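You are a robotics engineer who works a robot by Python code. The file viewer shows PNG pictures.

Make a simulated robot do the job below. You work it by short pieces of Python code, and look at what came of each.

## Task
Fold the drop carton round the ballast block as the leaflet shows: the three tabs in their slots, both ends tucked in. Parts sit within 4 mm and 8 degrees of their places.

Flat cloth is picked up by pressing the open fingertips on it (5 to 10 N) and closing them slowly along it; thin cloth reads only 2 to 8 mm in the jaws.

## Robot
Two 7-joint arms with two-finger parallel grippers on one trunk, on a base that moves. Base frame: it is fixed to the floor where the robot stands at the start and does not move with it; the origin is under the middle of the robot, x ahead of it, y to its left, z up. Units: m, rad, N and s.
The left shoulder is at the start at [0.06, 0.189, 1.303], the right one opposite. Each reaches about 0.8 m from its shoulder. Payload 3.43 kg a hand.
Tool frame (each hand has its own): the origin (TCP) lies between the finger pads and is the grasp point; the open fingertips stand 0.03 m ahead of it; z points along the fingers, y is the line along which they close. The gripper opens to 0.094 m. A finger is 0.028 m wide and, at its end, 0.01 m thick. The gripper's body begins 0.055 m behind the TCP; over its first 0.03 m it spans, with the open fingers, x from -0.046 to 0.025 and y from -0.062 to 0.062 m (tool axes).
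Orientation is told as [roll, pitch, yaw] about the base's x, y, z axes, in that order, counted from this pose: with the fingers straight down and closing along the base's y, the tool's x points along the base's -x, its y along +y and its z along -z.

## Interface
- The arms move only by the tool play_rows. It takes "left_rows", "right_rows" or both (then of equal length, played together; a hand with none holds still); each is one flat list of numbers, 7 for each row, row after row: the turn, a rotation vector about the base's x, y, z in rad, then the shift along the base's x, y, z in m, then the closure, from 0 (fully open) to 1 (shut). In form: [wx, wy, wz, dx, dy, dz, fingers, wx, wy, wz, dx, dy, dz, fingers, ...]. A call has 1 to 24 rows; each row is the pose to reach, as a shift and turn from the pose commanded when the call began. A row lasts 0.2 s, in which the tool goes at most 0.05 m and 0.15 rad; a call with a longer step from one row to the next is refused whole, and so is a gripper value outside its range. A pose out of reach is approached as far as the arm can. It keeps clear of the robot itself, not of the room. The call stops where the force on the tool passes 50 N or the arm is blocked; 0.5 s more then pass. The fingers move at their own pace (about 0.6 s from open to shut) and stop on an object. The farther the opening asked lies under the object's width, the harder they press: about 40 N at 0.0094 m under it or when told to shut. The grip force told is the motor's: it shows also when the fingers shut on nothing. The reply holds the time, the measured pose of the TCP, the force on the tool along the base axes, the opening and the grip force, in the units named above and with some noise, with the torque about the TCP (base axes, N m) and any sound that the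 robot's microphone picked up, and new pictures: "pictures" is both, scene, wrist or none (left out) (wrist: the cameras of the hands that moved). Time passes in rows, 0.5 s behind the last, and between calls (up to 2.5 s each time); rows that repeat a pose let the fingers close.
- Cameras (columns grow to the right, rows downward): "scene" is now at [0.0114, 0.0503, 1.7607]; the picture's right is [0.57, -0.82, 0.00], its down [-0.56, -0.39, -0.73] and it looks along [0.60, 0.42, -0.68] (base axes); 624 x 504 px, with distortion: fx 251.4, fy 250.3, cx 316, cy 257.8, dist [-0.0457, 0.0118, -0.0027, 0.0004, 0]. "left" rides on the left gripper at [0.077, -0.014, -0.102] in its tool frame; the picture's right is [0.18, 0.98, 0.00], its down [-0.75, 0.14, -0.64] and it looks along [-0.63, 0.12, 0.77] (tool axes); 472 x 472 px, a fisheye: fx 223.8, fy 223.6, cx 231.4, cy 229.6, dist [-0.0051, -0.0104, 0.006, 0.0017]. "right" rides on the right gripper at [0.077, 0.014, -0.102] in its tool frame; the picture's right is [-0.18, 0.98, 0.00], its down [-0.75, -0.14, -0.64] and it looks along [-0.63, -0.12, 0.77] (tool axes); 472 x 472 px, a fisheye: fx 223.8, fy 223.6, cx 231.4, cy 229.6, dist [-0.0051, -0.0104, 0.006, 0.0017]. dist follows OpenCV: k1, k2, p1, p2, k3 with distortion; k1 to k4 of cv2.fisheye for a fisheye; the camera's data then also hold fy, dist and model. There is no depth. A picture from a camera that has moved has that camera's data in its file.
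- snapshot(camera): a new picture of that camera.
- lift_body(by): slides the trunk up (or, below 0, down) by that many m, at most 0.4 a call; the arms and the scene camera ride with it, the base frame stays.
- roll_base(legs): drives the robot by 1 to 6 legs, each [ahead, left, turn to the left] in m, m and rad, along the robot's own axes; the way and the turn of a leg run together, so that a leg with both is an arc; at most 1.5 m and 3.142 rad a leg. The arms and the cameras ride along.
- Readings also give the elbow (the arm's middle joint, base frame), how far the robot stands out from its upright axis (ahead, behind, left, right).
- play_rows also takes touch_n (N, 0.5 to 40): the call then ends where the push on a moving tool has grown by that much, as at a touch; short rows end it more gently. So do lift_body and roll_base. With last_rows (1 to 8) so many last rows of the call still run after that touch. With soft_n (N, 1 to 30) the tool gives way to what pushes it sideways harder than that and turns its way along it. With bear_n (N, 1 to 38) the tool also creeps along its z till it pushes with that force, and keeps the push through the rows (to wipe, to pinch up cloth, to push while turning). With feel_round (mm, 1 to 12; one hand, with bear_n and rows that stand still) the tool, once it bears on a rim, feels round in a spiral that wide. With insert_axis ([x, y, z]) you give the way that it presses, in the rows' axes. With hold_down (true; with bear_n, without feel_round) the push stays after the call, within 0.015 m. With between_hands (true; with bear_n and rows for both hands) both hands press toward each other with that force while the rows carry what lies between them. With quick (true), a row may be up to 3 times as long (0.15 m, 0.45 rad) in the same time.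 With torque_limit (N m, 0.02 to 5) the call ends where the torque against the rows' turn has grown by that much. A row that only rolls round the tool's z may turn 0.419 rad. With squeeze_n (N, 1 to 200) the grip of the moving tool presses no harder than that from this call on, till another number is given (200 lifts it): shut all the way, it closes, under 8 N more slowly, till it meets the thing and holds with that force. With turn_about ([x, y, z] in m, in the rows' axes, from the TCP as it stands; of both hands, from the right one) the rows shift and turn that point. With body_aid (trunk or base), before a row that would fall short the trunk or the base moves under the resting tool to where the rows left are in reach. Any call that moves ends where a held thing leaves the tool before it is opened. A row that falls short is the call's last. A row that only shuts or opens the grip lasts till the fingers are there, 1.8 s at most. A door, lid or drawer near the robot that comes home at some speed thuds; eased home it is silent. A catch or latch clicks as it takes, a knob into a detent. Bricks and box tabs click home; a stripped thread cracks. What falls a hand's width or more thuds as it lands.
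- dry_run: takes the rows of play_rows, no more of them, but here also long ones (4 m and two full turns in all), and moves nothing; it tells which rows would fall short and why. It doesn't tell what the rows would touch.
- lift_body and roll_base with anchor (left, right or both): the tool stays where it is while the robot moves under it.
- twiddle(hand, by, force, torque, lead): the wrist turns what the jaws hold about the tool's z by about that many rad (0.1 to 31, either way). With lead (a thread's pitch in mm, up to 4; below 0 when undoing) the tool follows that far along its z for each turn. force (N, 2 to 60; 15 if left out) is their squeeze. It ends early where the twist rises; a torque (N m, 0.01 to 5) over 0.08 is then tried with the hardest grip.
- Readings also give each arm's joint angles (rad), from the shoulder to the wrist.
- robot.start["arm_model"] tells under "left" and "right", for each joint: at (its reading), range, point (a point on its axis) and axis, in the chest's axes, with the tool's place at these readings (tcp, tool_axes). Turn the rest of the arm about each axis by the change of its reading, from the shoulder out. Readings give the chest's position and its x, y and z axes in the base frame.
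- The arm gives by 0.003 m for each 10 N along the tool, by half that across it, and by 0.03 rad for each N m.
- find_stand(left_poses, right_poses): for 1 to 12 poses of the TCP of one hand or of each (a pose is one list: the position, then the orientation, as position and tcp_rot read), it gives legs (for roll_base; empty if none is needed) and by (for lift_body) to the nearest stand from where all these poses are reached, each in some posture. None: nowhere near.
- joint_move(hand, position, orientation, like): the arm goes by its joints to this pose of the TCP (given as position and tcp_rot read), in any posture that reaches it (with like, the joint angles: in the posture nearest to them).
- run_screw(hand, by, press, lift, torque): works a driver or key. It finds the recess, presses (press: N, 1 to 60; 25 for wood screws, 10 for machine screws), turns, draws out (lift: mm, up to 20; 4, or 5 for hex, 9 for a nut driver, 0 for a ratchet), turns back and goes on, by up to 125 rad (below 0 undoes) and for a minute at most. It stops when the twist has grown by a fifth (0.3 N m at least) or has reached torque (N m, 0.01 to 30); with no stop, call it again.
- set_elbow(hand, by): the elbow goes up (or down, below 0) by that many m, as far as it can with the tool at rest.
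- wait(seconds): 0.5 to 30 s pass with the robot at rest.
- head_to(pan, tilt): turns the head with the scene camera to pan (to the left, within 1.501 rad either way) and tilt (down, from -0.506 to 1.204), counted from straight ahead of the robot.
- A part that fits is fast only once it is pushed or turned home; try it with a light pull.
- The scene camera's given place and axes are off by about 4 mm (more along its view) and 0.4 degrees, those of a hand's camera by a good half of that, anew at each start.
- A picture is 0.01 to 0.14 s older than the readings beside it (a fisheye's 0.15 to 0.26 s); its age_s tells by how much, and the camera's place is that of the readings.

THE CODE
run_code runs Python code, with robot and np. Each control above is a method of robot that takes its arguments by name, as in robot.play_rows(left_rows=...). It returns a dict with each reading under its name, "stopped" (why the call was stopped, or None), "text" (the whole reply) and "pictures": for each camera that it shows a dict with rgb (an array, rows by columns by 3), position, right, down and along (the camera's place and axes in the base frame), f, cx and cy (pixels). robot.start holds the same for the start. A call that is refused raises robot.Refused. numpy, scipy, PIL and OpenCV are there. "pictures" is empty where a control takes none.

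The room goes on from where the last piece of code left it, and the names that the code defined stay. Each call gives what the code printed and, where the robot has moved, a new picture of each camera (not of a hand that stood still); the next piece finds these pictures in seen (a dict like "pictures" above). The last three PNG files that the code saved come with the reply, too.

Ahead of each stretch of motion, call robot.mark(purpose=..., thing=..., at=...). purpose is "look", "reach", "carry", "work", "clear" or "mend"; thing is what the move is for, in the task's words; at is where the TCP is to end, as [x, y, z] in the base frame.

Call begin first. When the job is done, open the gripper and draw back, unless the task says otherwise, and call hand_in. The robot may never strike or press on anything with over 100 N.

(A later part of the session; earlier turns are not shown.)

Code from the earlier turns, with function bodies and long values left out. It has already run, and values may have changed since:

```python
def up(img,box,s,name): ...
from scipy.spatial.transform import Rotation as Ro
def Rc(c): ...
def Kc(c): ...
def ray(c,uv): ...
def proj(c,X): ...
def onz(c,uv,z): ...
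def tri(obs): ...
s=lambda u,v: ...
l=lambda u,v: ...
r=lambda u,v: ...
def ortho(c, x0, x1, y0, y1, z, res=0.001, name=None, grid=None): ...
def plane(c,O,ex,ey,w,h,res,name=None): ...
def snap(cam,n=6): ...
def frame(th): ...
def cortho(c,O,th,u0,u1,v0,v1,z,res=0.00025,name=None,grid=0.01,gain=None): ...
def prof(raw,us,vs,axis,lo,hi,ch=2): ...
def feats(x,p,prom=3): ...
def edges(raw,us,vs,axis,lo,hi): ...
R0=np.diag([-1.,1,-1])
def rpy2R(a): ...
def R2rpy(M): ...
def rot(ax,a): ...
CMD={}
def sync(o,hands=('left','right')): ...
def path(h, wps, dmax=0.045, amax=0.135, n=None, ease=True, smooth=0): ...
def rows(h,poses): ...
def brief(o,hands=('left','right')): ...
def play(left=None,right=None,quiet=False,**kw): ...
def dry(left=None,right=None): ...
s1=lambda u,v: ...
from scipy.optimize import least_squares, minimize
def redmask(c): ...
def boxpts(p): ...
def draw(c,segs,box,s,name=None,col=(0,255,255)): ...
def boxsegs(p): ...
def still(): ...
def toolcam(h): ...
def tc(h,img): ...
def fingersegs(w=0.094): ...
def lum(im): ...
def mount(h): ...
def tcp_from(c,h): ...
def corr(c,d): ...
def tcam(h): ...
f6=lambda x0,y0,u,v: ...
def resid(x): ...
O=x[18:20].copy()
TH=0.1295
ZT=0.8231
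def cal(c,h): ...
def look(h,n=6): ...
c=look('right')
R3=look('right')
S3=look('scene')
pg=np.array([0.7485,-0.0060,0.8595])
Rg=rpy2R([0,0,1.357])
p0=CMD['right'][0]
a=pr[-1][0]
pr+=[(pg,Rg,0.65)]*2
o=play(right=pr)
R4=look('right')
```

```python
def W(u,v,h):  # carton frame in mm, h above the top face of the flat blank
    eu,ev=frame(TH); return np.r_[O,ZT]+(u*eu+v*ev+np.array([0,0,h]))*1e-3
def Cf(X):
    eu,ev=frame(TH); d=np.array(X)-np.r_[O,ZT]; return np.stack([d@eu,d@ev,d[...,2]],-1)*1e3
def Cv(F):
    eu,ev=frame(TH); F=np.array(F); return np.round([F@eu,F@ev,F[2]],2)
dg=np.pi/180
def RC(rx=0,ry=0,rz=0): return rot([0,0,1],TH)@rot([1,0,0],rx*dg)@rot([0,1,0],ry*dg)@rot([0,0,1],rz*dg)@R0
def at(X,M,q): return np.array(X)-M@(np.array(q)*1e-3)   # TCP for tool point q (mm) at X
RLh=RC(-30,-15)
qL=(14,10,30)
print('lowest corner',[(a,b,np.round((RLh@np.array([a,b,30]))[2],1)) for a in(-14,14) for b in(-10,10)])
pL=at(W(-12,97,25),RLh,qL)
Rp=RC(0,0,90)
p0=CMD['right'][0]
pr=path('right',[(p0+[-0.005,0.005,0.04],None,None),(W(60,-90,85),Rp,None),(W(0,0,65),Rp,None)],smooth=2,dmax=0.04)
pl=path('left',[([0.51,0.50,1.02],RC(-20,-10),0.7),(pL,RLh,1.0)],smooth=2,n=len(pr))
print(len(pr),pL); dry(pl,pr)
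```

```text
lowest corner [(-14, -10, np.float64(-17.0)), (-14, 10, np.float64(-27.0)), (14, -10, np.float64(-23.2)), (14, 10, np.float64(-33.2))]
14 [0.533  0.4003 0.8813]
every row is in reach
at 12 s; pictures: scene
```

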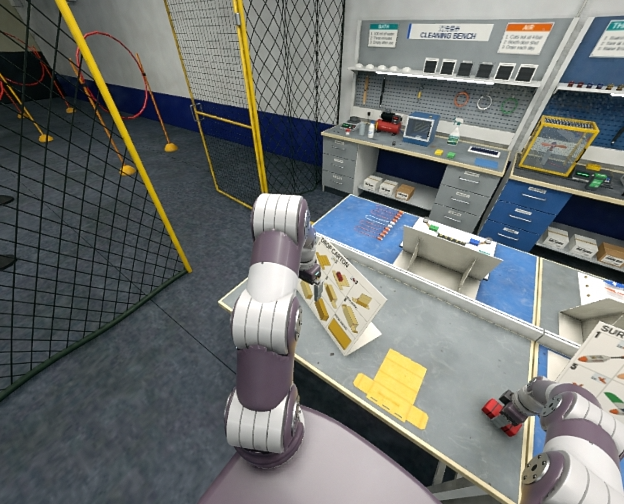

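```python
robot.mark(purpose="carry",thing="ballast block",at=W(0,0,38).tolist())
o=play(pl,pr)
R5=look('right');L5=look('left');S5=look('scene')
for c,h in((R5,'right'),(L5,'left')):
    p,M=tcp_from(c['raw'],h); print(h,Cf(p),R2rpy(M),'cmd',Cf(CMD[h][0]),R2rpy(CMD[h][1]))
up(R5['rgb'],(60,0,420,300),3,'a.png');up(L5['rgb'],(0,60,330,330),3.3,'b.png')
```

```text
t 15.4 stopped: None
  left p [0.5324 0.3978 0.8799] rpy [-0.54  -0.224  0.261] F [0.4, -0.7, 0.0] M [0.0, 0.03, -0.03] w 0.0002 gf 28.2
  right p [0.5528 0.2973 0.8884] rpy [ 0.006 -0.002  1.692] F [0.3, 0.4, -1.9] M [0.01, 0.04, 0.02] w 0.0494 gf 39.5
  > left joints allow a turn about the tool's z of: [1.396, -5.236]
  > right joints allow a turn about the tool's z of: [4.014, -1.92]
right [-1.0828  1.6679 65.7853] [ 0.0066 -0.0023  1.6915] cmd [ 0.  0. 65.] [0.     0.     1.7003]
left [ -6.5768 102.8294  57.4001] [-0.54   -0.2213  0.2609] cmd [ -6.2416 104.6404  58.2335] [-0.5387 -0.2261  0.2627]
at 15 s; pictures: scene, right, left, a.png, b.png
```

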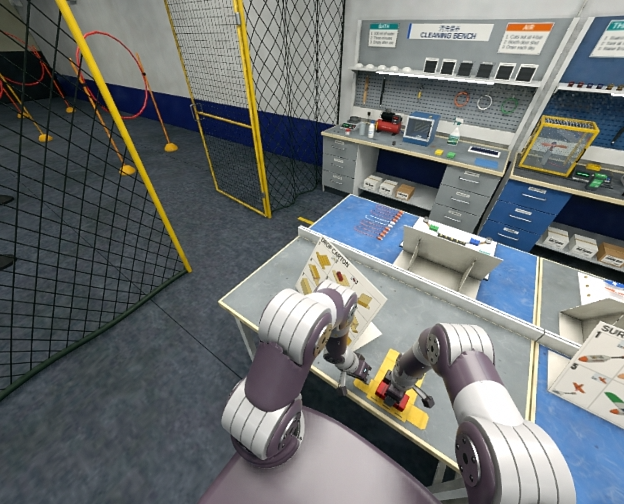

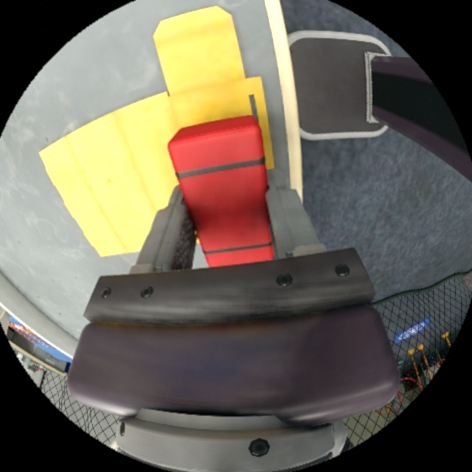

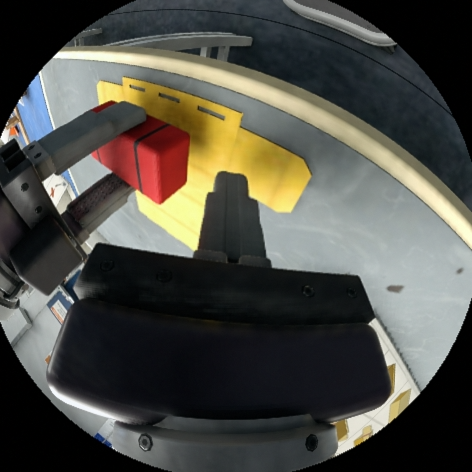

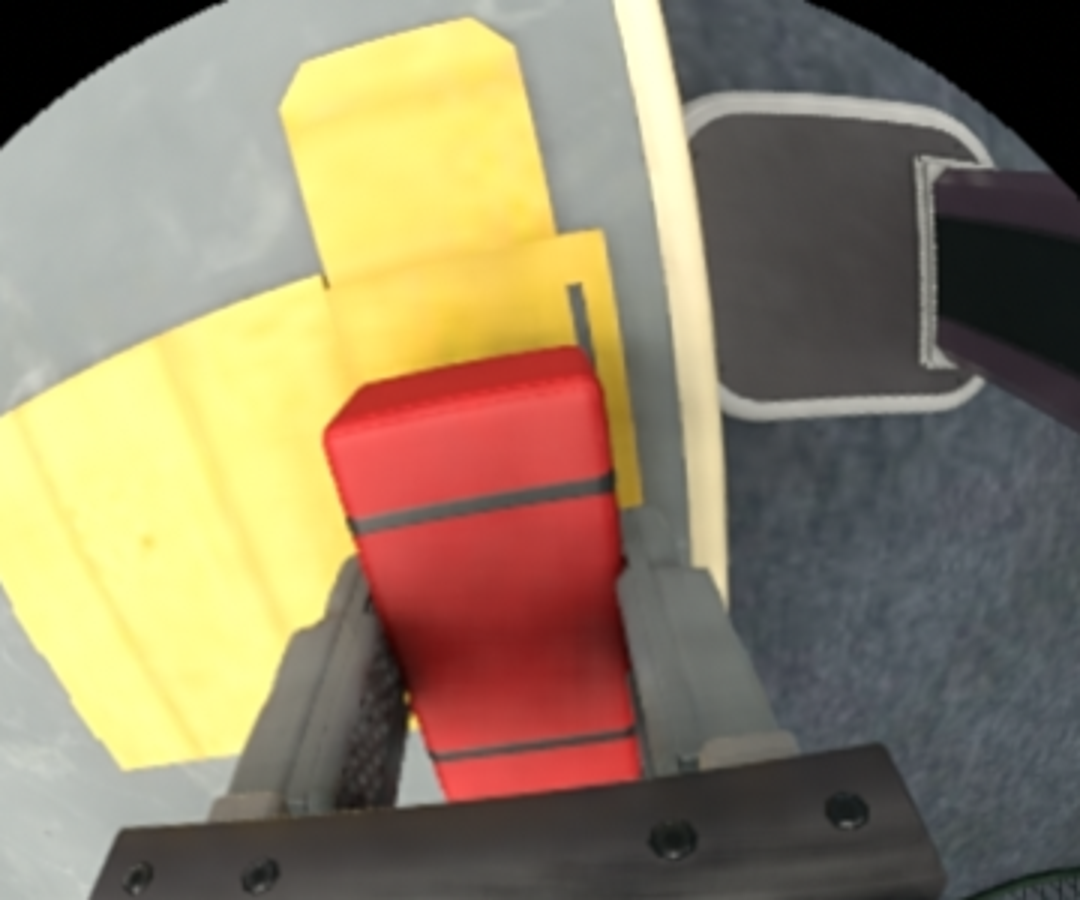

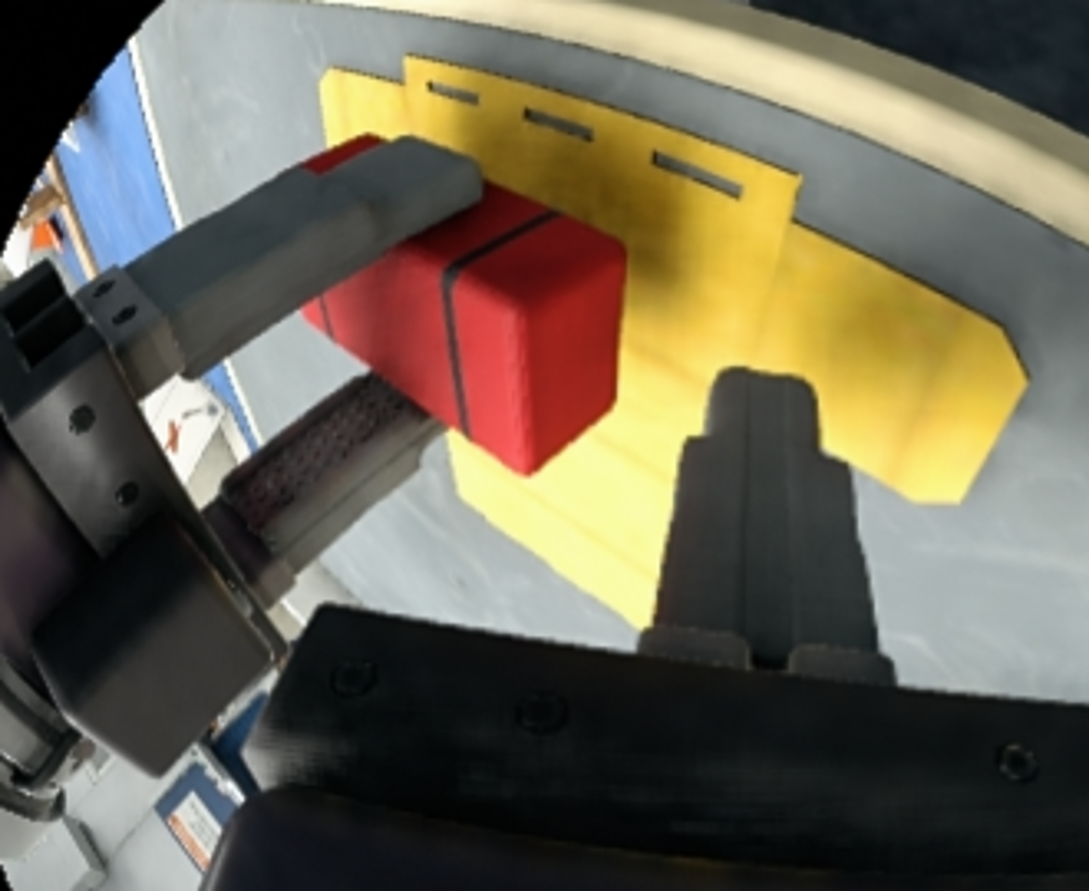

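```python
G=dict(u1=30.5,L1=46.,L2=59.2,L3=45.3,tab=2.,hw=74.3,vb=70.2,Lf=42.3,Lt=18.7,uf0=-27.0,uf1=29.0,ul=-37.8,us=-28.8,hz=-0.9)
def chain(t):
    p=[np.array([G['u1'],G['hz']])];a=0
    for Lk,tk in zip((G['L1'],G['L2'],G['L3']),t):
        a+=tk*dg; p.append(p[-1]+Lk*np.array([np.cos(a),np.sin(a)]))
    return np.array(p)
def endchain(a,b):
    p=[np.array([G['vb'],G['hz']])]
    p.append(p[-1]+G['Lf']*np.array([np.cos(a*dg),np.sin(a*dg)])); p.append(p[-1]+G['Lt']*np.array([np.cos((a+b)*dg),np.sin((a+b)*dg)]))
    return np.array(p)
def model(t=(0,0,0),eL=(0,0),eR=(0,0),off=0.9):
    sg=[];q=chain(t);hw=G['hw'];a=0
    def poly(pts,col=(0,255,255),close=False):
        pts=[W(*p) for p in pts]
        for a,b in zip(pts,pts[1:]+(pts[:1] if close else [])): sg.append((a,b,col))
    for i in range(3):
        a+=t[i]*dg; n=off*np.array([-np.sin(a),np.cos(a)]); A,B=q[i]+n,q[i+1]+n
        poly([(A[0],hw,A[1]),(B[0],hw,B[1]),(B[0],-hw,B[1]),(A[0],-hw,A[1])],close=True)
    poly([(G['uf0'],G['vb'],0),(G['ul'],G['vb'],0),(G['ul'],-G['vb'],0),(G['uf0'],-G['vb'],0)])
    for v in(-45,0,45): poly([(G['us']-1.8,v-12.5,0),(G['us']+1.8,v-12.5,0),(G['us']+1.8,v+12.5,0),(G['us']-1.8,v+12.5,0)],(255,0,255),True)
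    for s_,e in((1,eL),(-1,eR)):
        q=endchain(*e); n1=off*np.array([-np.sin(e[0]*dg),np.cos(e[0]*dg)]); n2=off*np.array([-np.sin(sum(e)*dg),np.cos(sum(e)*dg)])
        f=lambda u,p:(u,s_*p[0],p[1]); u0,u1=G['uf0'],G['uf1']; m=q[1]+(q[2]-q[1])*0.52
        poly([f(u0,q[0]+n1),f(u0,q[1]+n1),f(u1,q[1]+n1),f(u1,q[0]+n1)],close=True)
        poly([f(u0,q[1]+n2),f(u0,m+n2),f(u0+8,q[2]+n2),f(u1-8,q[2]+n2),f(u1,m+n2),f(u1,q[1]+n2)])
    return sg
def blocksegs(pc,M,dims=(100,50,30)):
    V=np.array([pc+M@(np.array([i,j,k])*np.array(dims)/2000) for i in(-1,1) for j in(-1,1) for k in(-1,1)])
    return [(V[i],V[j],(0,255,0)) for i in range(8) for j in range(i) if bin(i^j).count('1')==1]
p,M=tcp_from(R5['raw'],'right')
sg=model()+blocksegs(p+M@np.array([0,0,0.0228]),M)
draw(R5,sg,(20,0,320,290),3.8,'a.png');draw(L5,sg,(70,60,330,270),4.5,'b.png');
```

```text
at 15 s; pictures: a.png, b.png
```

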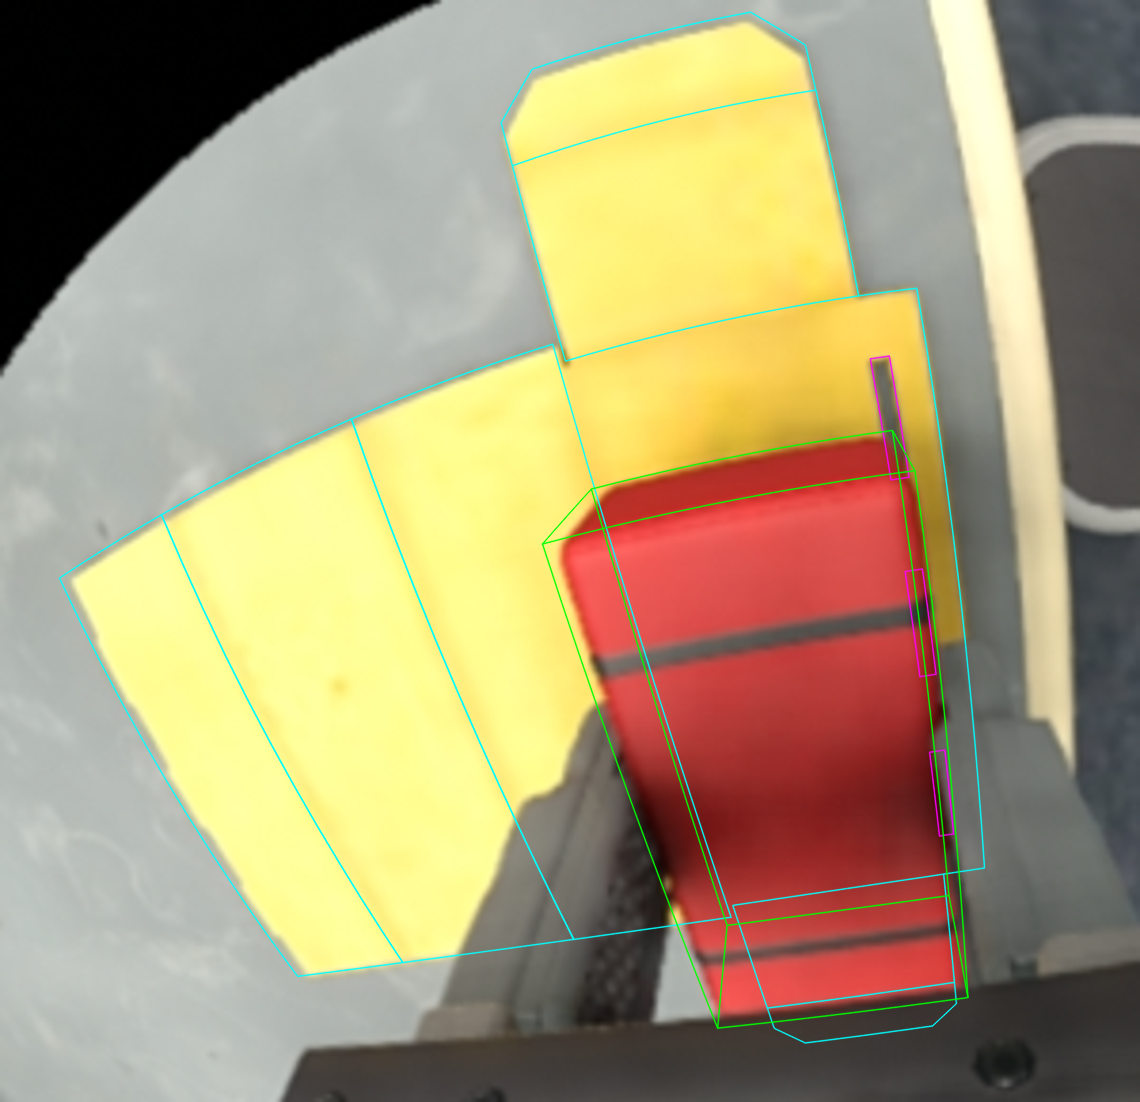

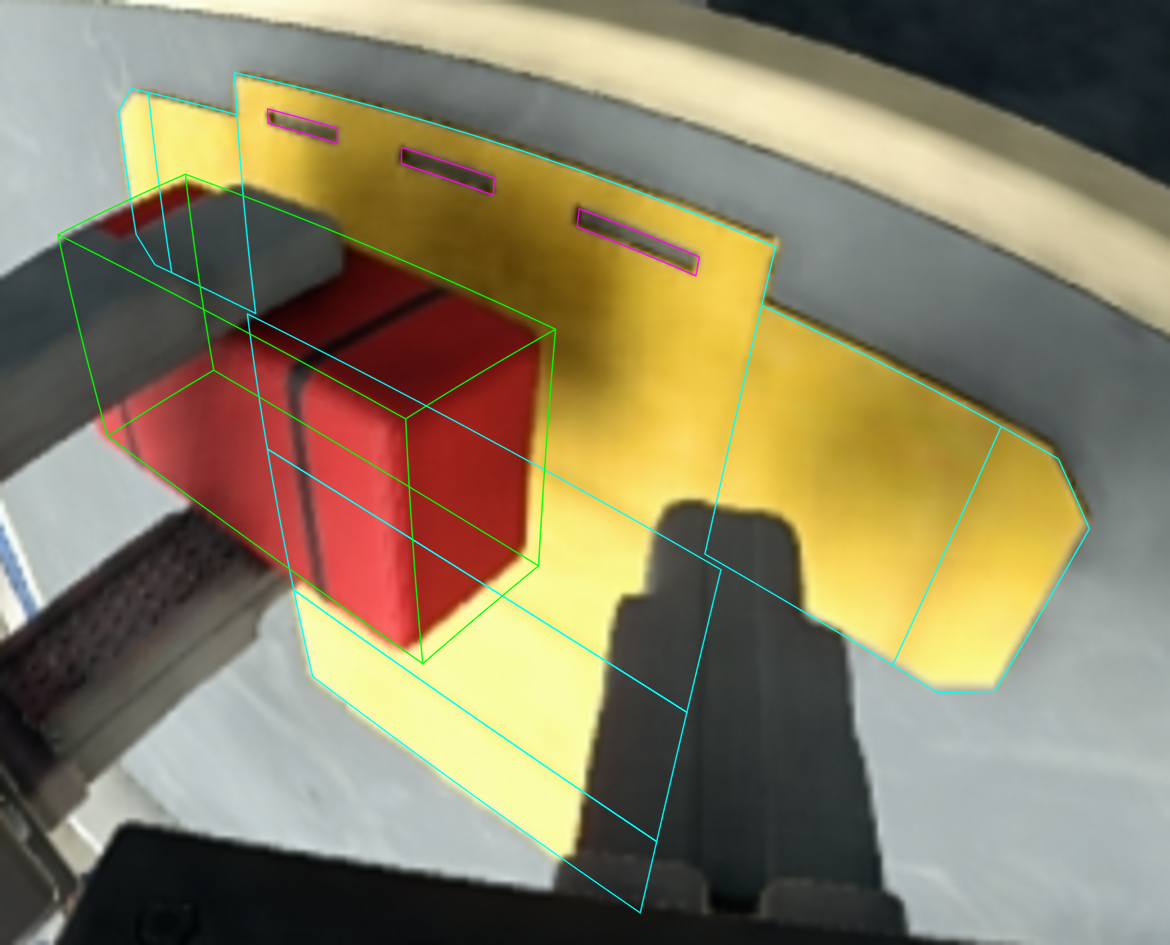

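```python
Rp=RC(0,0,90.3)
pr=path('right',[(W(2.2,-1.0,37.5),Rp,None)],n=4)
o=play(right=pr+[pr[-1]]*1)
print([l for l in o['text'].split('\n') if 'mean' in l])
R6=look('right');L6=look('left')
def where(c):
    h=c['h'];p,M=tcp_from(c['raw'],h); print(h,'is',Cf(p).round(1),R2rpy(M),'cmd',Cf(CMD[h][0]).round(1),R2rpy(CMD[h][1])); return p,M
p,M=where(R6)
sg=model()+blocksegs(W(0.9,0,15),RC(0,0,90),(97,48,30))
draw(R6,sg,(60,20,340,290),3.8,'a.png');draw(L6,sg,(70,60,330,270),4.5,'b.png');
```

```text
t 16.7 stopped: None
  right p [0.5534 0.2963 0.8607] rpy [ 0.005 -0.001  1.702] F [0.3, 0.5, -0.9] M [0.01, -0.03, -0.02] w 0.0494 gf 40.1
  > right joints allow a turn about the tool's z of: [4.014, -1.92]
[]
right is [ 1.2  0.8 38.8] [ 0.0062 -0.001   1.7005] cmd [ 2.2 -1.  37.5] [0.     0.     1.7055]
at 17 s; pictures: scene, right, a.png, b.png
```

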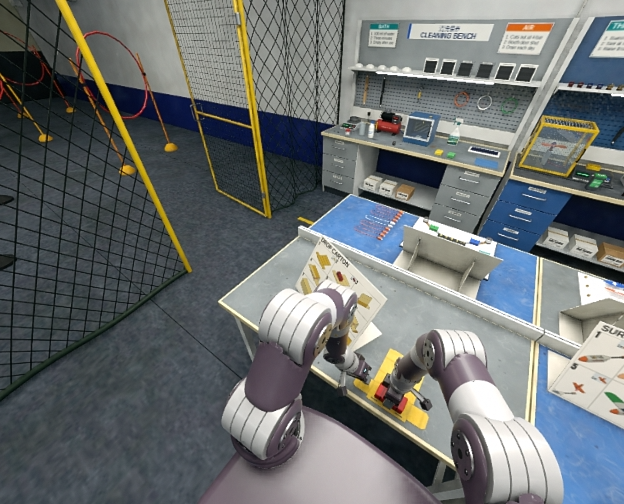

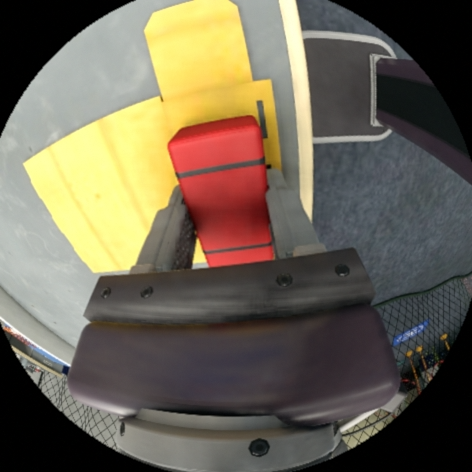

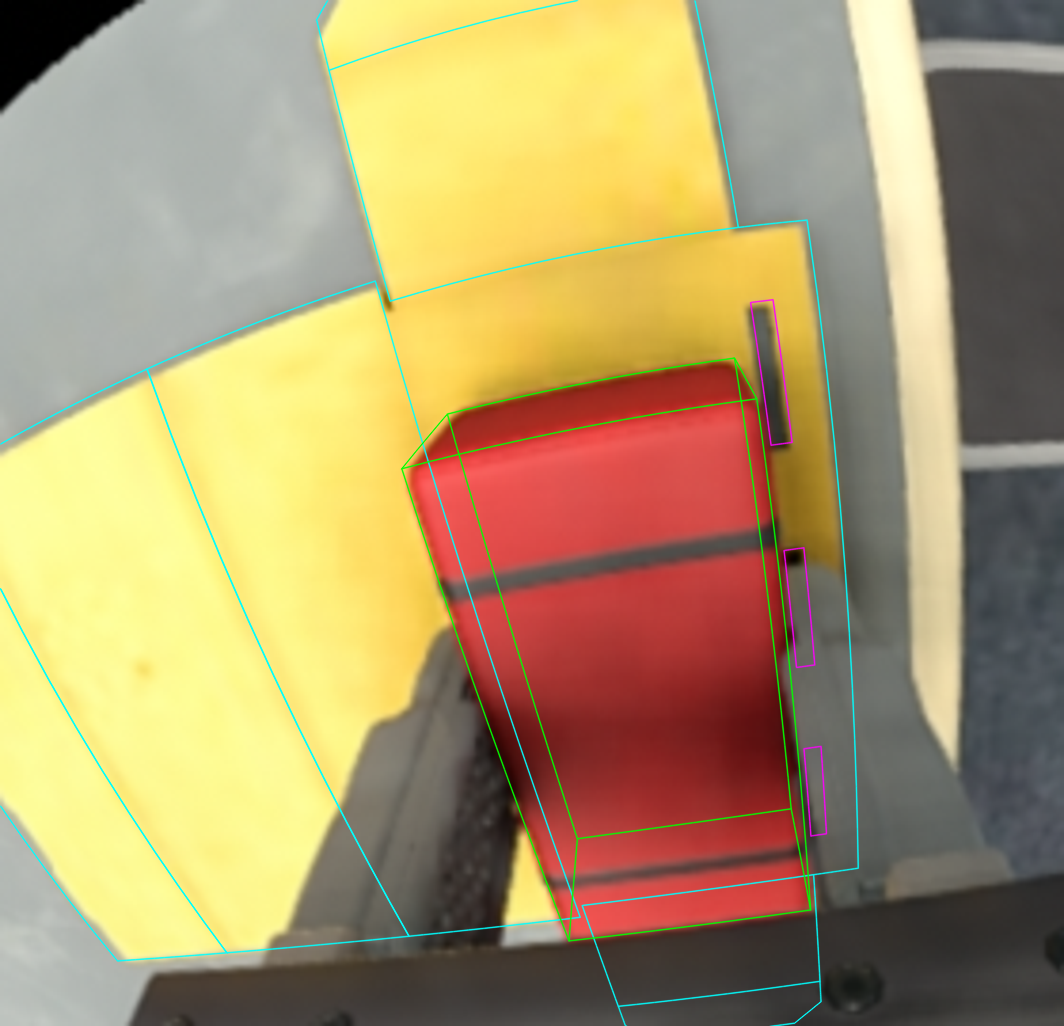

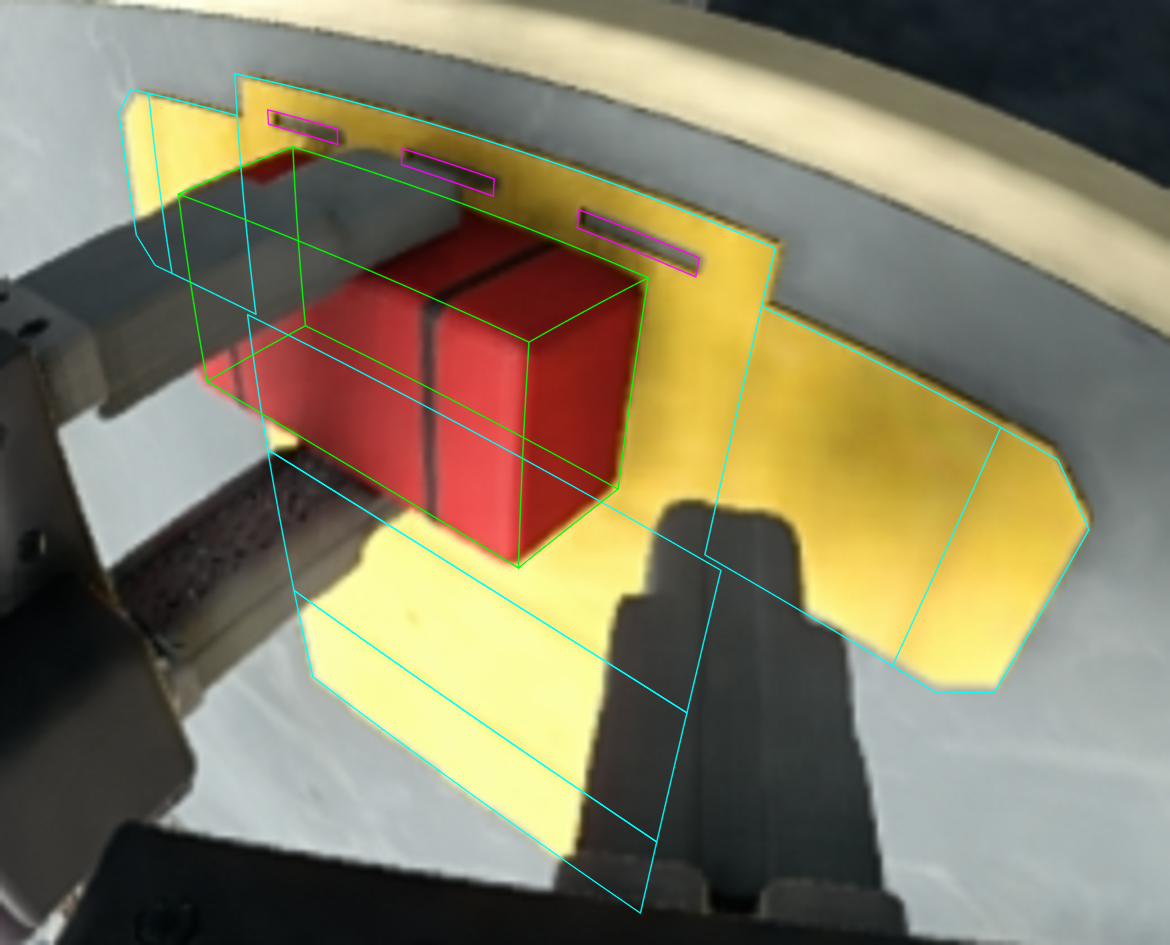

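```python
def resync(c):
    h=c['h'];p,M=tcp_from(c['raw'],h); CMD[h][0]=p; CMD[h][1]=M
resync(R6);resync(L6)
qF=(0,-47,30)
Rf=RC(0,2,90)
p0,M0,_=CMD['right']
pr=[(p0,M0,0.2)]
keep=list(CMD['right']); CMD['right']=list(pr[0])
pr+=path('right',[(p0+[0,0,0.035],None,0.1),(W(60,0,85),Rf,0.0),(at(W(187,0,25),Rf,qF),Rf,0.0),(at(W(187,0,4),Rf,qF),Rf,0.0)],dmax=0.03,smooth=1)
CMD['right']=keep
pl=path('left',[(at(W(-2,98,3),RLh,qL),RLh,1.0)],n=len(pr))
for q in pr: print(Cf(q[0]).round(0),round(q[2],2))
robot.mark(purpose="reach",thing="drop carton",at=pr[-1][0].tolist())
o=play(pl,pr)
R7=look('right');L7=look('left');where(R7);where(L7)
sg=model()+blocksegs(W(0.9,0,15),RC(0,0,90),(97,48,30))
draw(R7,sg,(100,20,440,290),3.4,'a.png');draw(L7,sg,(50,60,330,290),4.2,'b.png');
```

```text
[ 1.  1. 39.] 0.2
[ 1.  1. 48.] 0.18
[ 5.  1. 62.] 0.13
[19.  1. 75.] 0.07
[41.  0. 81.] 0.03
[65.  0. 81.] 0.0
[89.  0. 75.] 0.0
[113.  -0.  66.] 0.0
[132.  -0.  56.] 0.0
[140.  -0.  44.] 0.0
[141.  -0.  36.] 0.0
t 19.6 stopped: None
  left p [0.5444 0.4019 0.8598] rpy [-0.536 -0.229  0.26 ] F [0.1, -0.3, 0.1] M [-0.04, 0.02, -0.02] w 0.0002 gf 28.2
  right p [0.6937 0.3148 0.8564] rpy [0.033 0.    1.704] F [-0.8, -0.5, -0.3] M [0.03, 0.01, 0.05] w 0.0916 gf 0.0
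  > left joints allow a turn about the tool's z of: [1.396, -5.236]
  > right joints allow a turn about the tool's z of: [4.189, -1.745]
right is [142.   -1.2  32.9] [0.0352 0.0015 1.7017] cmd [141.1  -0.   35.6] [ 0.0349 -0.      1.7003]
left is [  5.3 105.5  38.7] [-0.535  -0.2265  0.2609] cmd [  3.8 105.6  36.2] [-0.5387 -0.2261  0.2627]
at 20 s; pictures: scene, right, left, a.png, b.png
```

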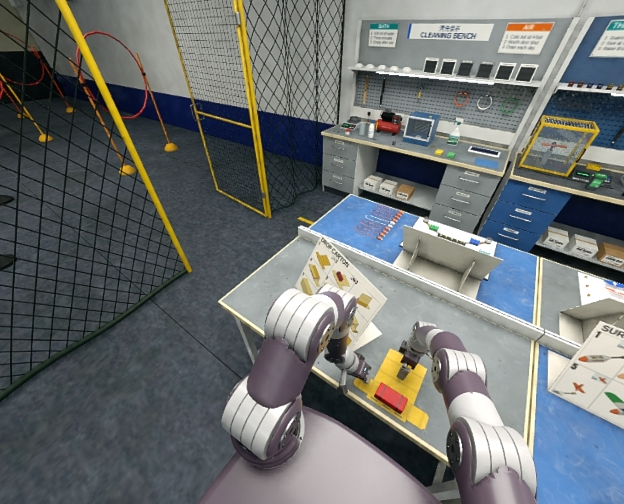

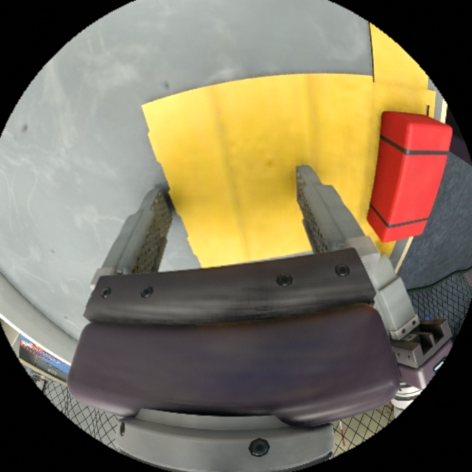

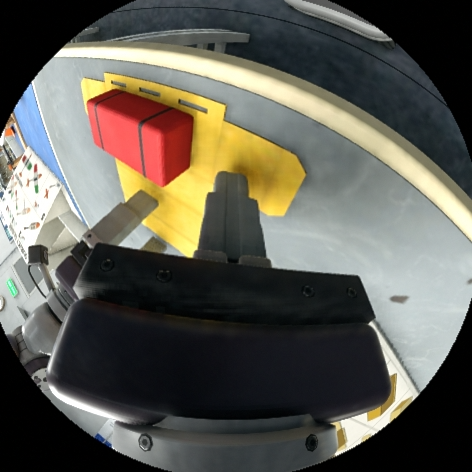

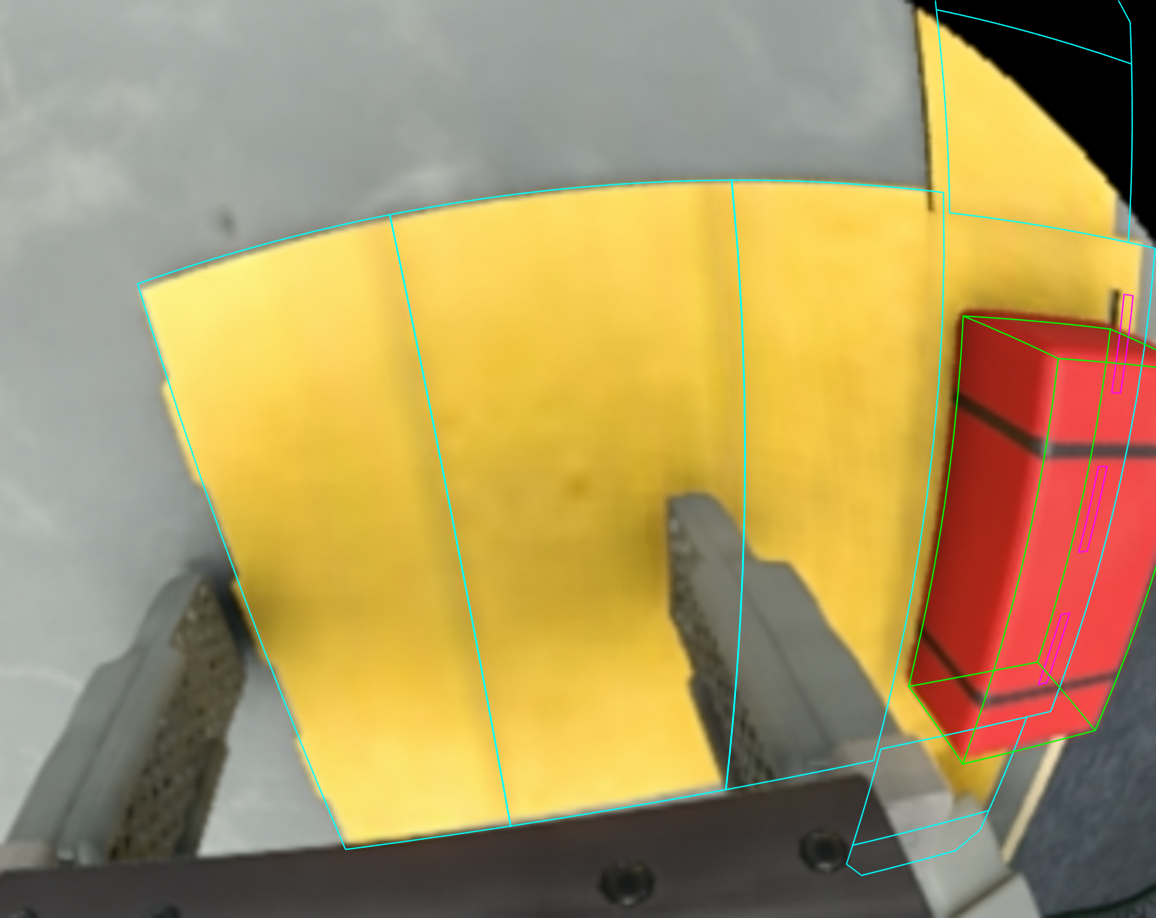

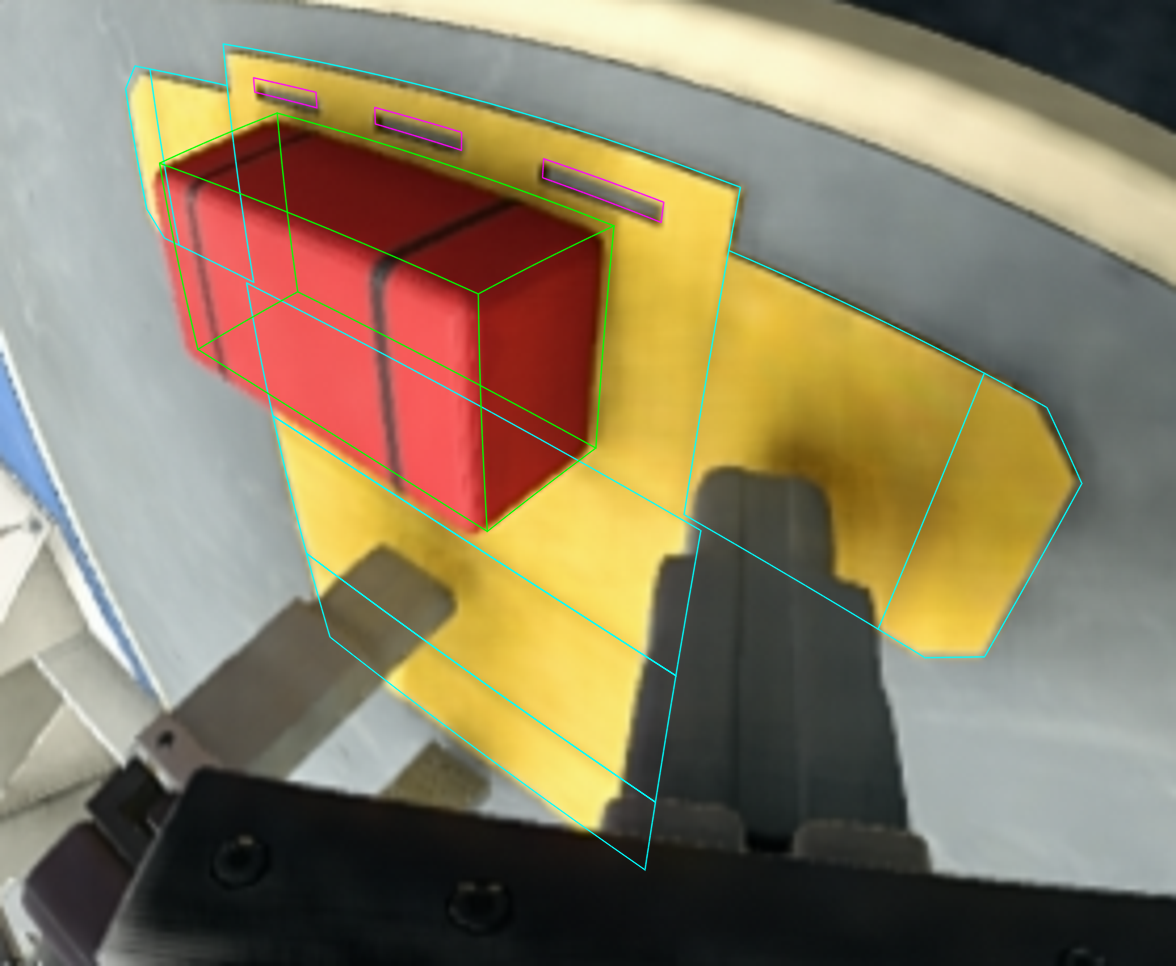

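```python
from scipy.ndimage import map_coordinates, gaussian_filter
def edgefit(c,fun,x0,sig,rng=(7,4,2.5),chan='y',thr=12,step=0.004,verbose=True):
    im=c['rgb'].astype(float)
    I={'y':im[...,0]-im[...,2],'r':im[...,0]-im[...,1],'l':im.mean(2)}[chan]
    I=gaussian_filter(I,0.6); x=np.array(x0,float); x0=x.copy(); sig=np.array(sig,float)
    sg=fun(x); ns=[max(2,int(np.linalg.norm(s_[1]-s_[0])/step)) for s_ in sg]
    def samp(x):
        c2,sg=c,fun(x)
        A=np.vstack([s_[0]+(s_[1]-s_[0])*np.linspace(.08,.92,n)[:,None] for s_,n in zip(sg,ns)])
        T=np.vstack([np.tile((s_[1]-s_[0])/np.linalg.norm(s_[1]-s_[0]),(n,1)) for s_,n in zip(sg,ns)])
        return A,T
    for rg in rng:
        A,T=samp(x); q=proj(c,A); t=proj(c,A+T*1e-3)-q; t/=np.linalg.norm(t,axis=1)[:,None]; n=np.c_[-t[:,1],t[:,0]]
        d=np.arange(-rg-.5,rg+.51,0.1); pts=q[:,None]+n[:,None]*d[None,:,None]
        pr_=map_coordinates(I,[pts[...,1],pts[...,0]],order=3,mode='nearest'); g=np.abs(np.gradient(pr_,0.1,axis=1))
        k=g.argmax(1); ok=(g.max(1)>thr)&(k>3)&(k<len(d)-4)&(np.hypot(q[:,0]-c['cx'],q[:,1]-c['cy'])<232 if c['model']=='fisheye' else True)
        tgt=q+n*d[k][:,None]
        f=lambda z:np.r_[(((proj(c,samp(x0+z*sig)[0])-tgt)*n).sum(1))[ok]/0.5,z]
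        so=least_squares(f,(x-x0)/sig,loss='soft_l1'); x=x0+so.x*sig
    sd=np.sqrt(np.diag(np.linalg.inv(so.jac.T@so.jac)))*sig
    if verbose: print('n',ok.sum(),'/',len(ok),'med px',np.round(np.median(np.abs(so.fun[:ok.sum()]))*.5,2),'x',x.round(2),'sd',sd.round(2))
    return x
def xf(sg,d):  # shift (u,v,h mm), turn about u,v,h (deg) at the carton's middle
    Rz=rot([0,0,1],TH); M=Rz@Ro.from_rotvec(np.array(d[3:6])*dg).as_matrix()@Rz.T; c0=W(0,0,0); t=Rz@np.array(d[:3])*1e-3
    return [(c0+M@(s_[0]-c0)+t,c0+M@(s_[1]-c0)+t)+tuple(s_[2:]) for s_ in sg]
def S_(*pts): return [(W(*a),W(*b)) for a,b in zip(pts,pts[1:])]
outR=S_((31,-74.3,0),(181,-74.3,0))+S_((181,-74,0),(181,-58,0))+S_((182.7,-55,0),(182.7,-35,0))+S_((181,-31,0),(181,-14,0))+S_((181,58,0),(181,74,0))+S_((181,74.3,0),(110,74.3,0))+S_((29,-75,0),(29,-115,0))+S_((-37.8,-70,0),(-37.8,-60,0))
dR=edgefit(R7,lambda d:xf(outR,d),np.zeros(6),[3,3,3,.3,.3,.3])
outL=S_((-37.8,-70,-1.6),(-37.8,70,-1.6))+S_((-37.8,70.2,-1.6),(-27,70.2,-1.6))+S_((-27,71,-1.6),(-27,122,-1.6))+S_((-19,131,0),(21,131,0),(29,122,0),(29,105,0))+S_((-37.8,-70.2,0),(-27,-70.2,0),(-27,-122,-1.6))+S_((-19,-131,0),(10,-131,0))+S_((31,-74.3,0),(120,-74.3,0))
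dL=edgefit(L7,lambda d:xf(outL,d),np.zeros(6),[3,3,3,.3,.3,.3])
draw(R7,xf(sg,dR),(100,20,440,290),3.4,'a.png');
up(R7['rgb'],(340,0,460,130),8,'b.png')
print(o['text'])
```

```text
n 75 / 82 med px 0.1 x [ 0.56 -0.34 -4.15  0.38 -0.36  0.53] sd [0.21 0.15 0.74 0.17 0.38 0.08]
n 98 / 108 med px 0.11 x [ 2.56 -0.71 -1.28 -0.26 -0.16  0.24] sd [0.2  0.11 0.3  0.13 0.16 0.1 ]
time: 19.6
left_position: [0.5444, 0.4019, 0.8598]
left_tcp_rot: [-0.536, -0.229, 0.26]
left_force: [0.1, -0.3, 0.1]
left_moment: [-0.04, 0.02, -0.02]
left_width: 0.0002
left_gripper_force: 28.2
left_joint angles: [0.075, 0.84, 1.218, 1.054, 1.946, 0.567, -1.95]
left_elbow: [0.4356, 0.4832, 1.3046]
right_position: [0.6937, 0.3148, 0.8564]
right_tcp_rot: [0.033, 0.0, 1.704]
right_force: [-0.8, -0.5, -0.3]
right_moment: [0.03, 0.01, 0.05]
right_width: 0.0916
right_gripper_force: 0.0
right_joint angles: [-0.382, 1.613, 0.08, 0.717, 0.017, 0.761, -1.203]
right_elbow: [0.517, 0.2123, 1.2397]
left joints allow a turn about the tool's z of: [1.396, -5.236]
right joints allow a turn about the tool's z of: [4.189, -1.745]
trunk travel left (down, up): [-0.875, 0.115]
robot x, y, heading: [0.1611, 0.2374, 0.132]
stands out: [0.6, 0.264, 0.271, 0.273]
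chest position: [0.1645, 0.2403, 1.3017]
chest axes: [[0.9913, 0.1317, -0.0023], [-0.1317, 0.9913, -0.0007], [0.0021, 0.0009, 1.0]]
head pan, tilt: [0.613, 0.747]
at 20 s; pictures: a.png, b.png
```

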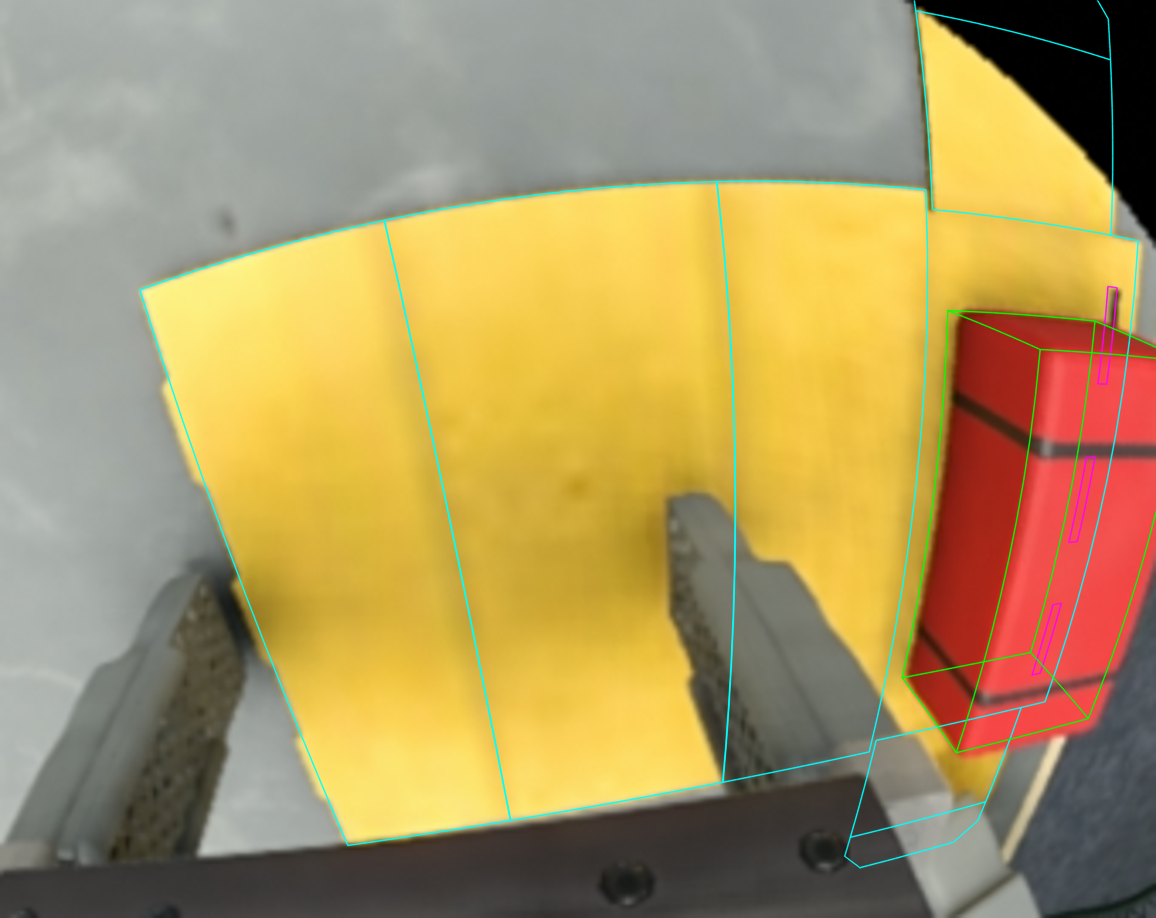

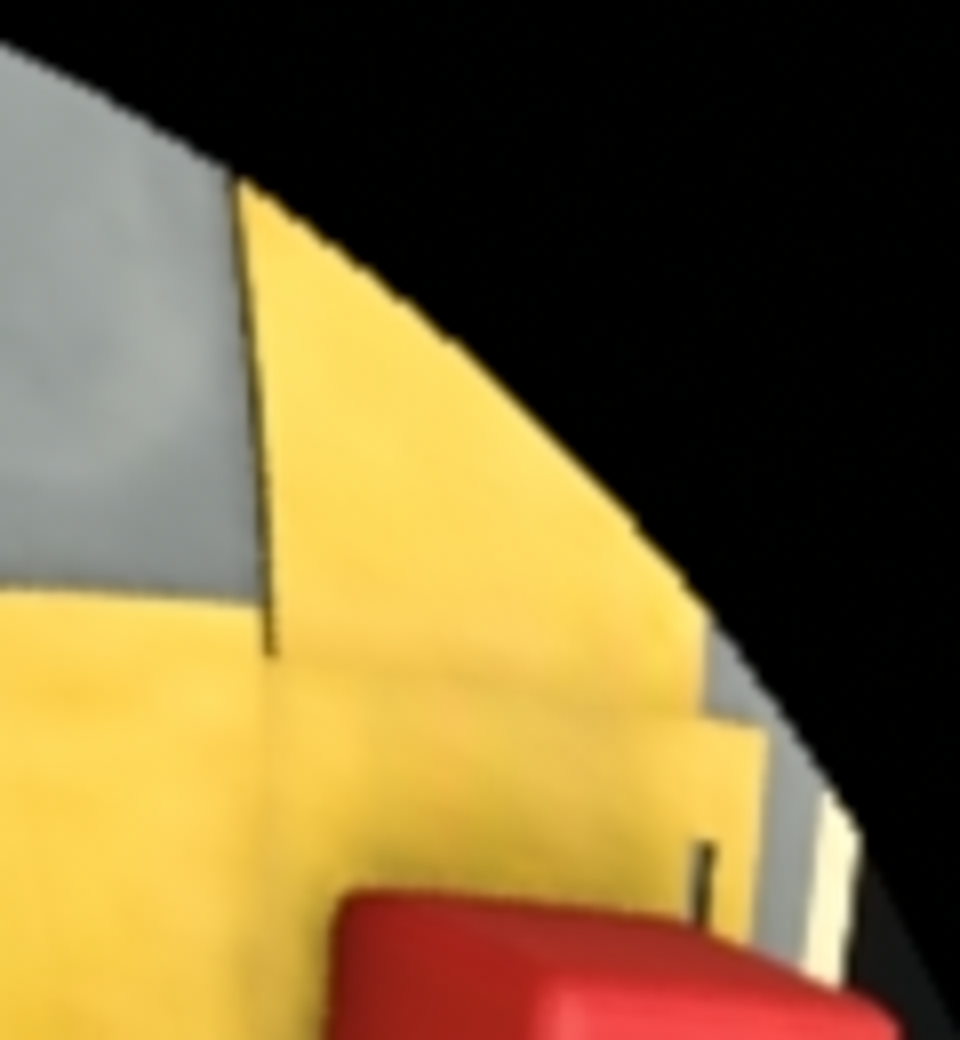

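```python
robot.mark(purpose="work",thing="drop carton",at=at(W(-2,98,0),RLh,qL).tolist())
p0,M0,g=CMD['left']
try:
    o=play(left=[(p0+[0,0,-0.002],M0,1.0)]*2,bear_n=14,hold_down=True,insert_axis=[0,0,-1])
    print([l for l in o['text'].split('\n') if 'mean' in l])
except robot.Refused as e: print('refused',e)
```

```text
t 20.3 stopped: None
  left p [0.5426 0.4038 0.8533] rpy [-0.537 -0.23   0.258] F [-0.6, 0.0, 6.0] M [-0.1, 0.06, -0.03] w 0.0002 gf 28.2
  > left joints allow a turn about the tool's z of: [1.396, -5.236]
[]
at 20 s; pictures: scene, left
```

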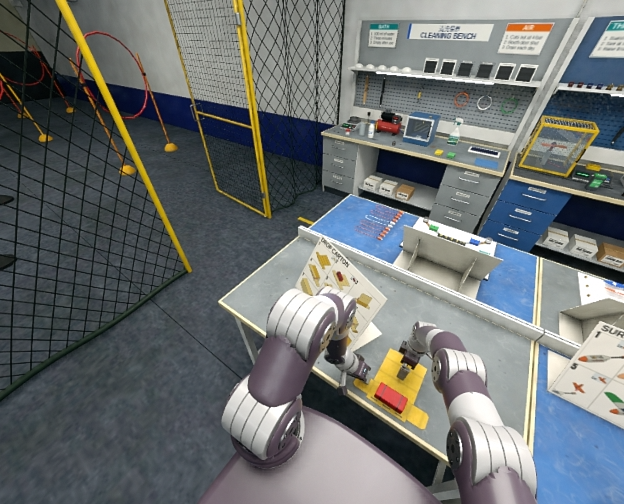

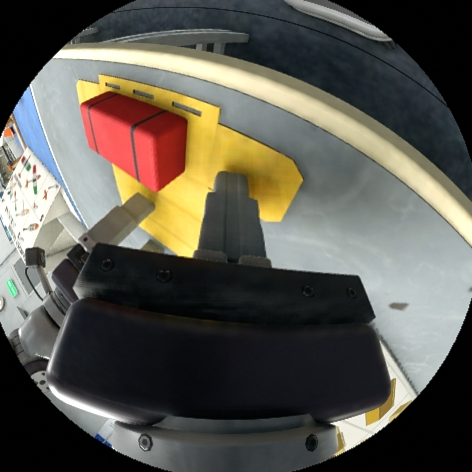

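```python
robot.mark(purpose="reach",thing="drop carton",at=at(W(187,0,-1.5),Rf,qF).tolist())
p0,M0,g=CMD['right']
o=play(right=[(p0+[0,0,-d*1e-3],M0,0.0) for d in (2.5,4,5,6,7,8,9,10)],touch_n=2.0)
brief(o,['left'])
print(Cf(o['right_position']))
R8=look('right');where(R8)
dR=edgefit(R8,lambda d:xf(outR,d),np.zeros(6),[3,3,3,.3,.3,.3])
up(R8['rgb'],(110,120,230,260),7,'a.png')
```

```text
t 22.0 stopped: stopped in row 6 (right hand): the force on the tool changed by as much as was asked; the commanded pose now lies on the row's line, as far along as the tool got
  right p [0.6922 0.3125 0.8524] rpy [0.031 0.001 1.702] F [-0.1, -0.1, 0.6] M [0.0, -0.03, 0.03] w 0.0941 gf 0.1
  > right joints allow a turn about the tool's z of: [4.189, -1.745]
  > stopped in row 6 (right hand): the force on the tool changed by as much as was asked; the commanded pose now lies on the row's line, as far along as the tool got
t 22.0 stopped: stopped in row 6 (right hand): the force on the tool changed by as much as was asked; the commanded pose now lies on the row's line, as far along as the tool got
  left p [0.543  0.4038 0.8518] rpy [-0.54  -0.224  0.262] F [-1.5, -0.4, 12.5] M [-0.14, 0.1, -0.03] w 0.0002 gf 28.1
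  > right joints allow a turn about the tool's z of: [4.189, -1.745]
  > stopped in row 6 (right hand): the force on the tool changed by as much as was asked; the commanded pose now lies on the row's line, as far along as the tool got
[140.2429  -2.9426  29.3   ]
right is [141.   -0.4  27.6] [ 0.0327 -0.      1.7021] cmd [140.2  -2.9  29.3] [0.031 0.001 1.702]
n 75 / 82 med px 0.2 x [ 2.78  1.57 -1.59 -0.65  1.91  0.47] sd [0.33 0.18 1.   0.19 0.49 0.09]
at 22 s; pictures: scene, right, a.png
```

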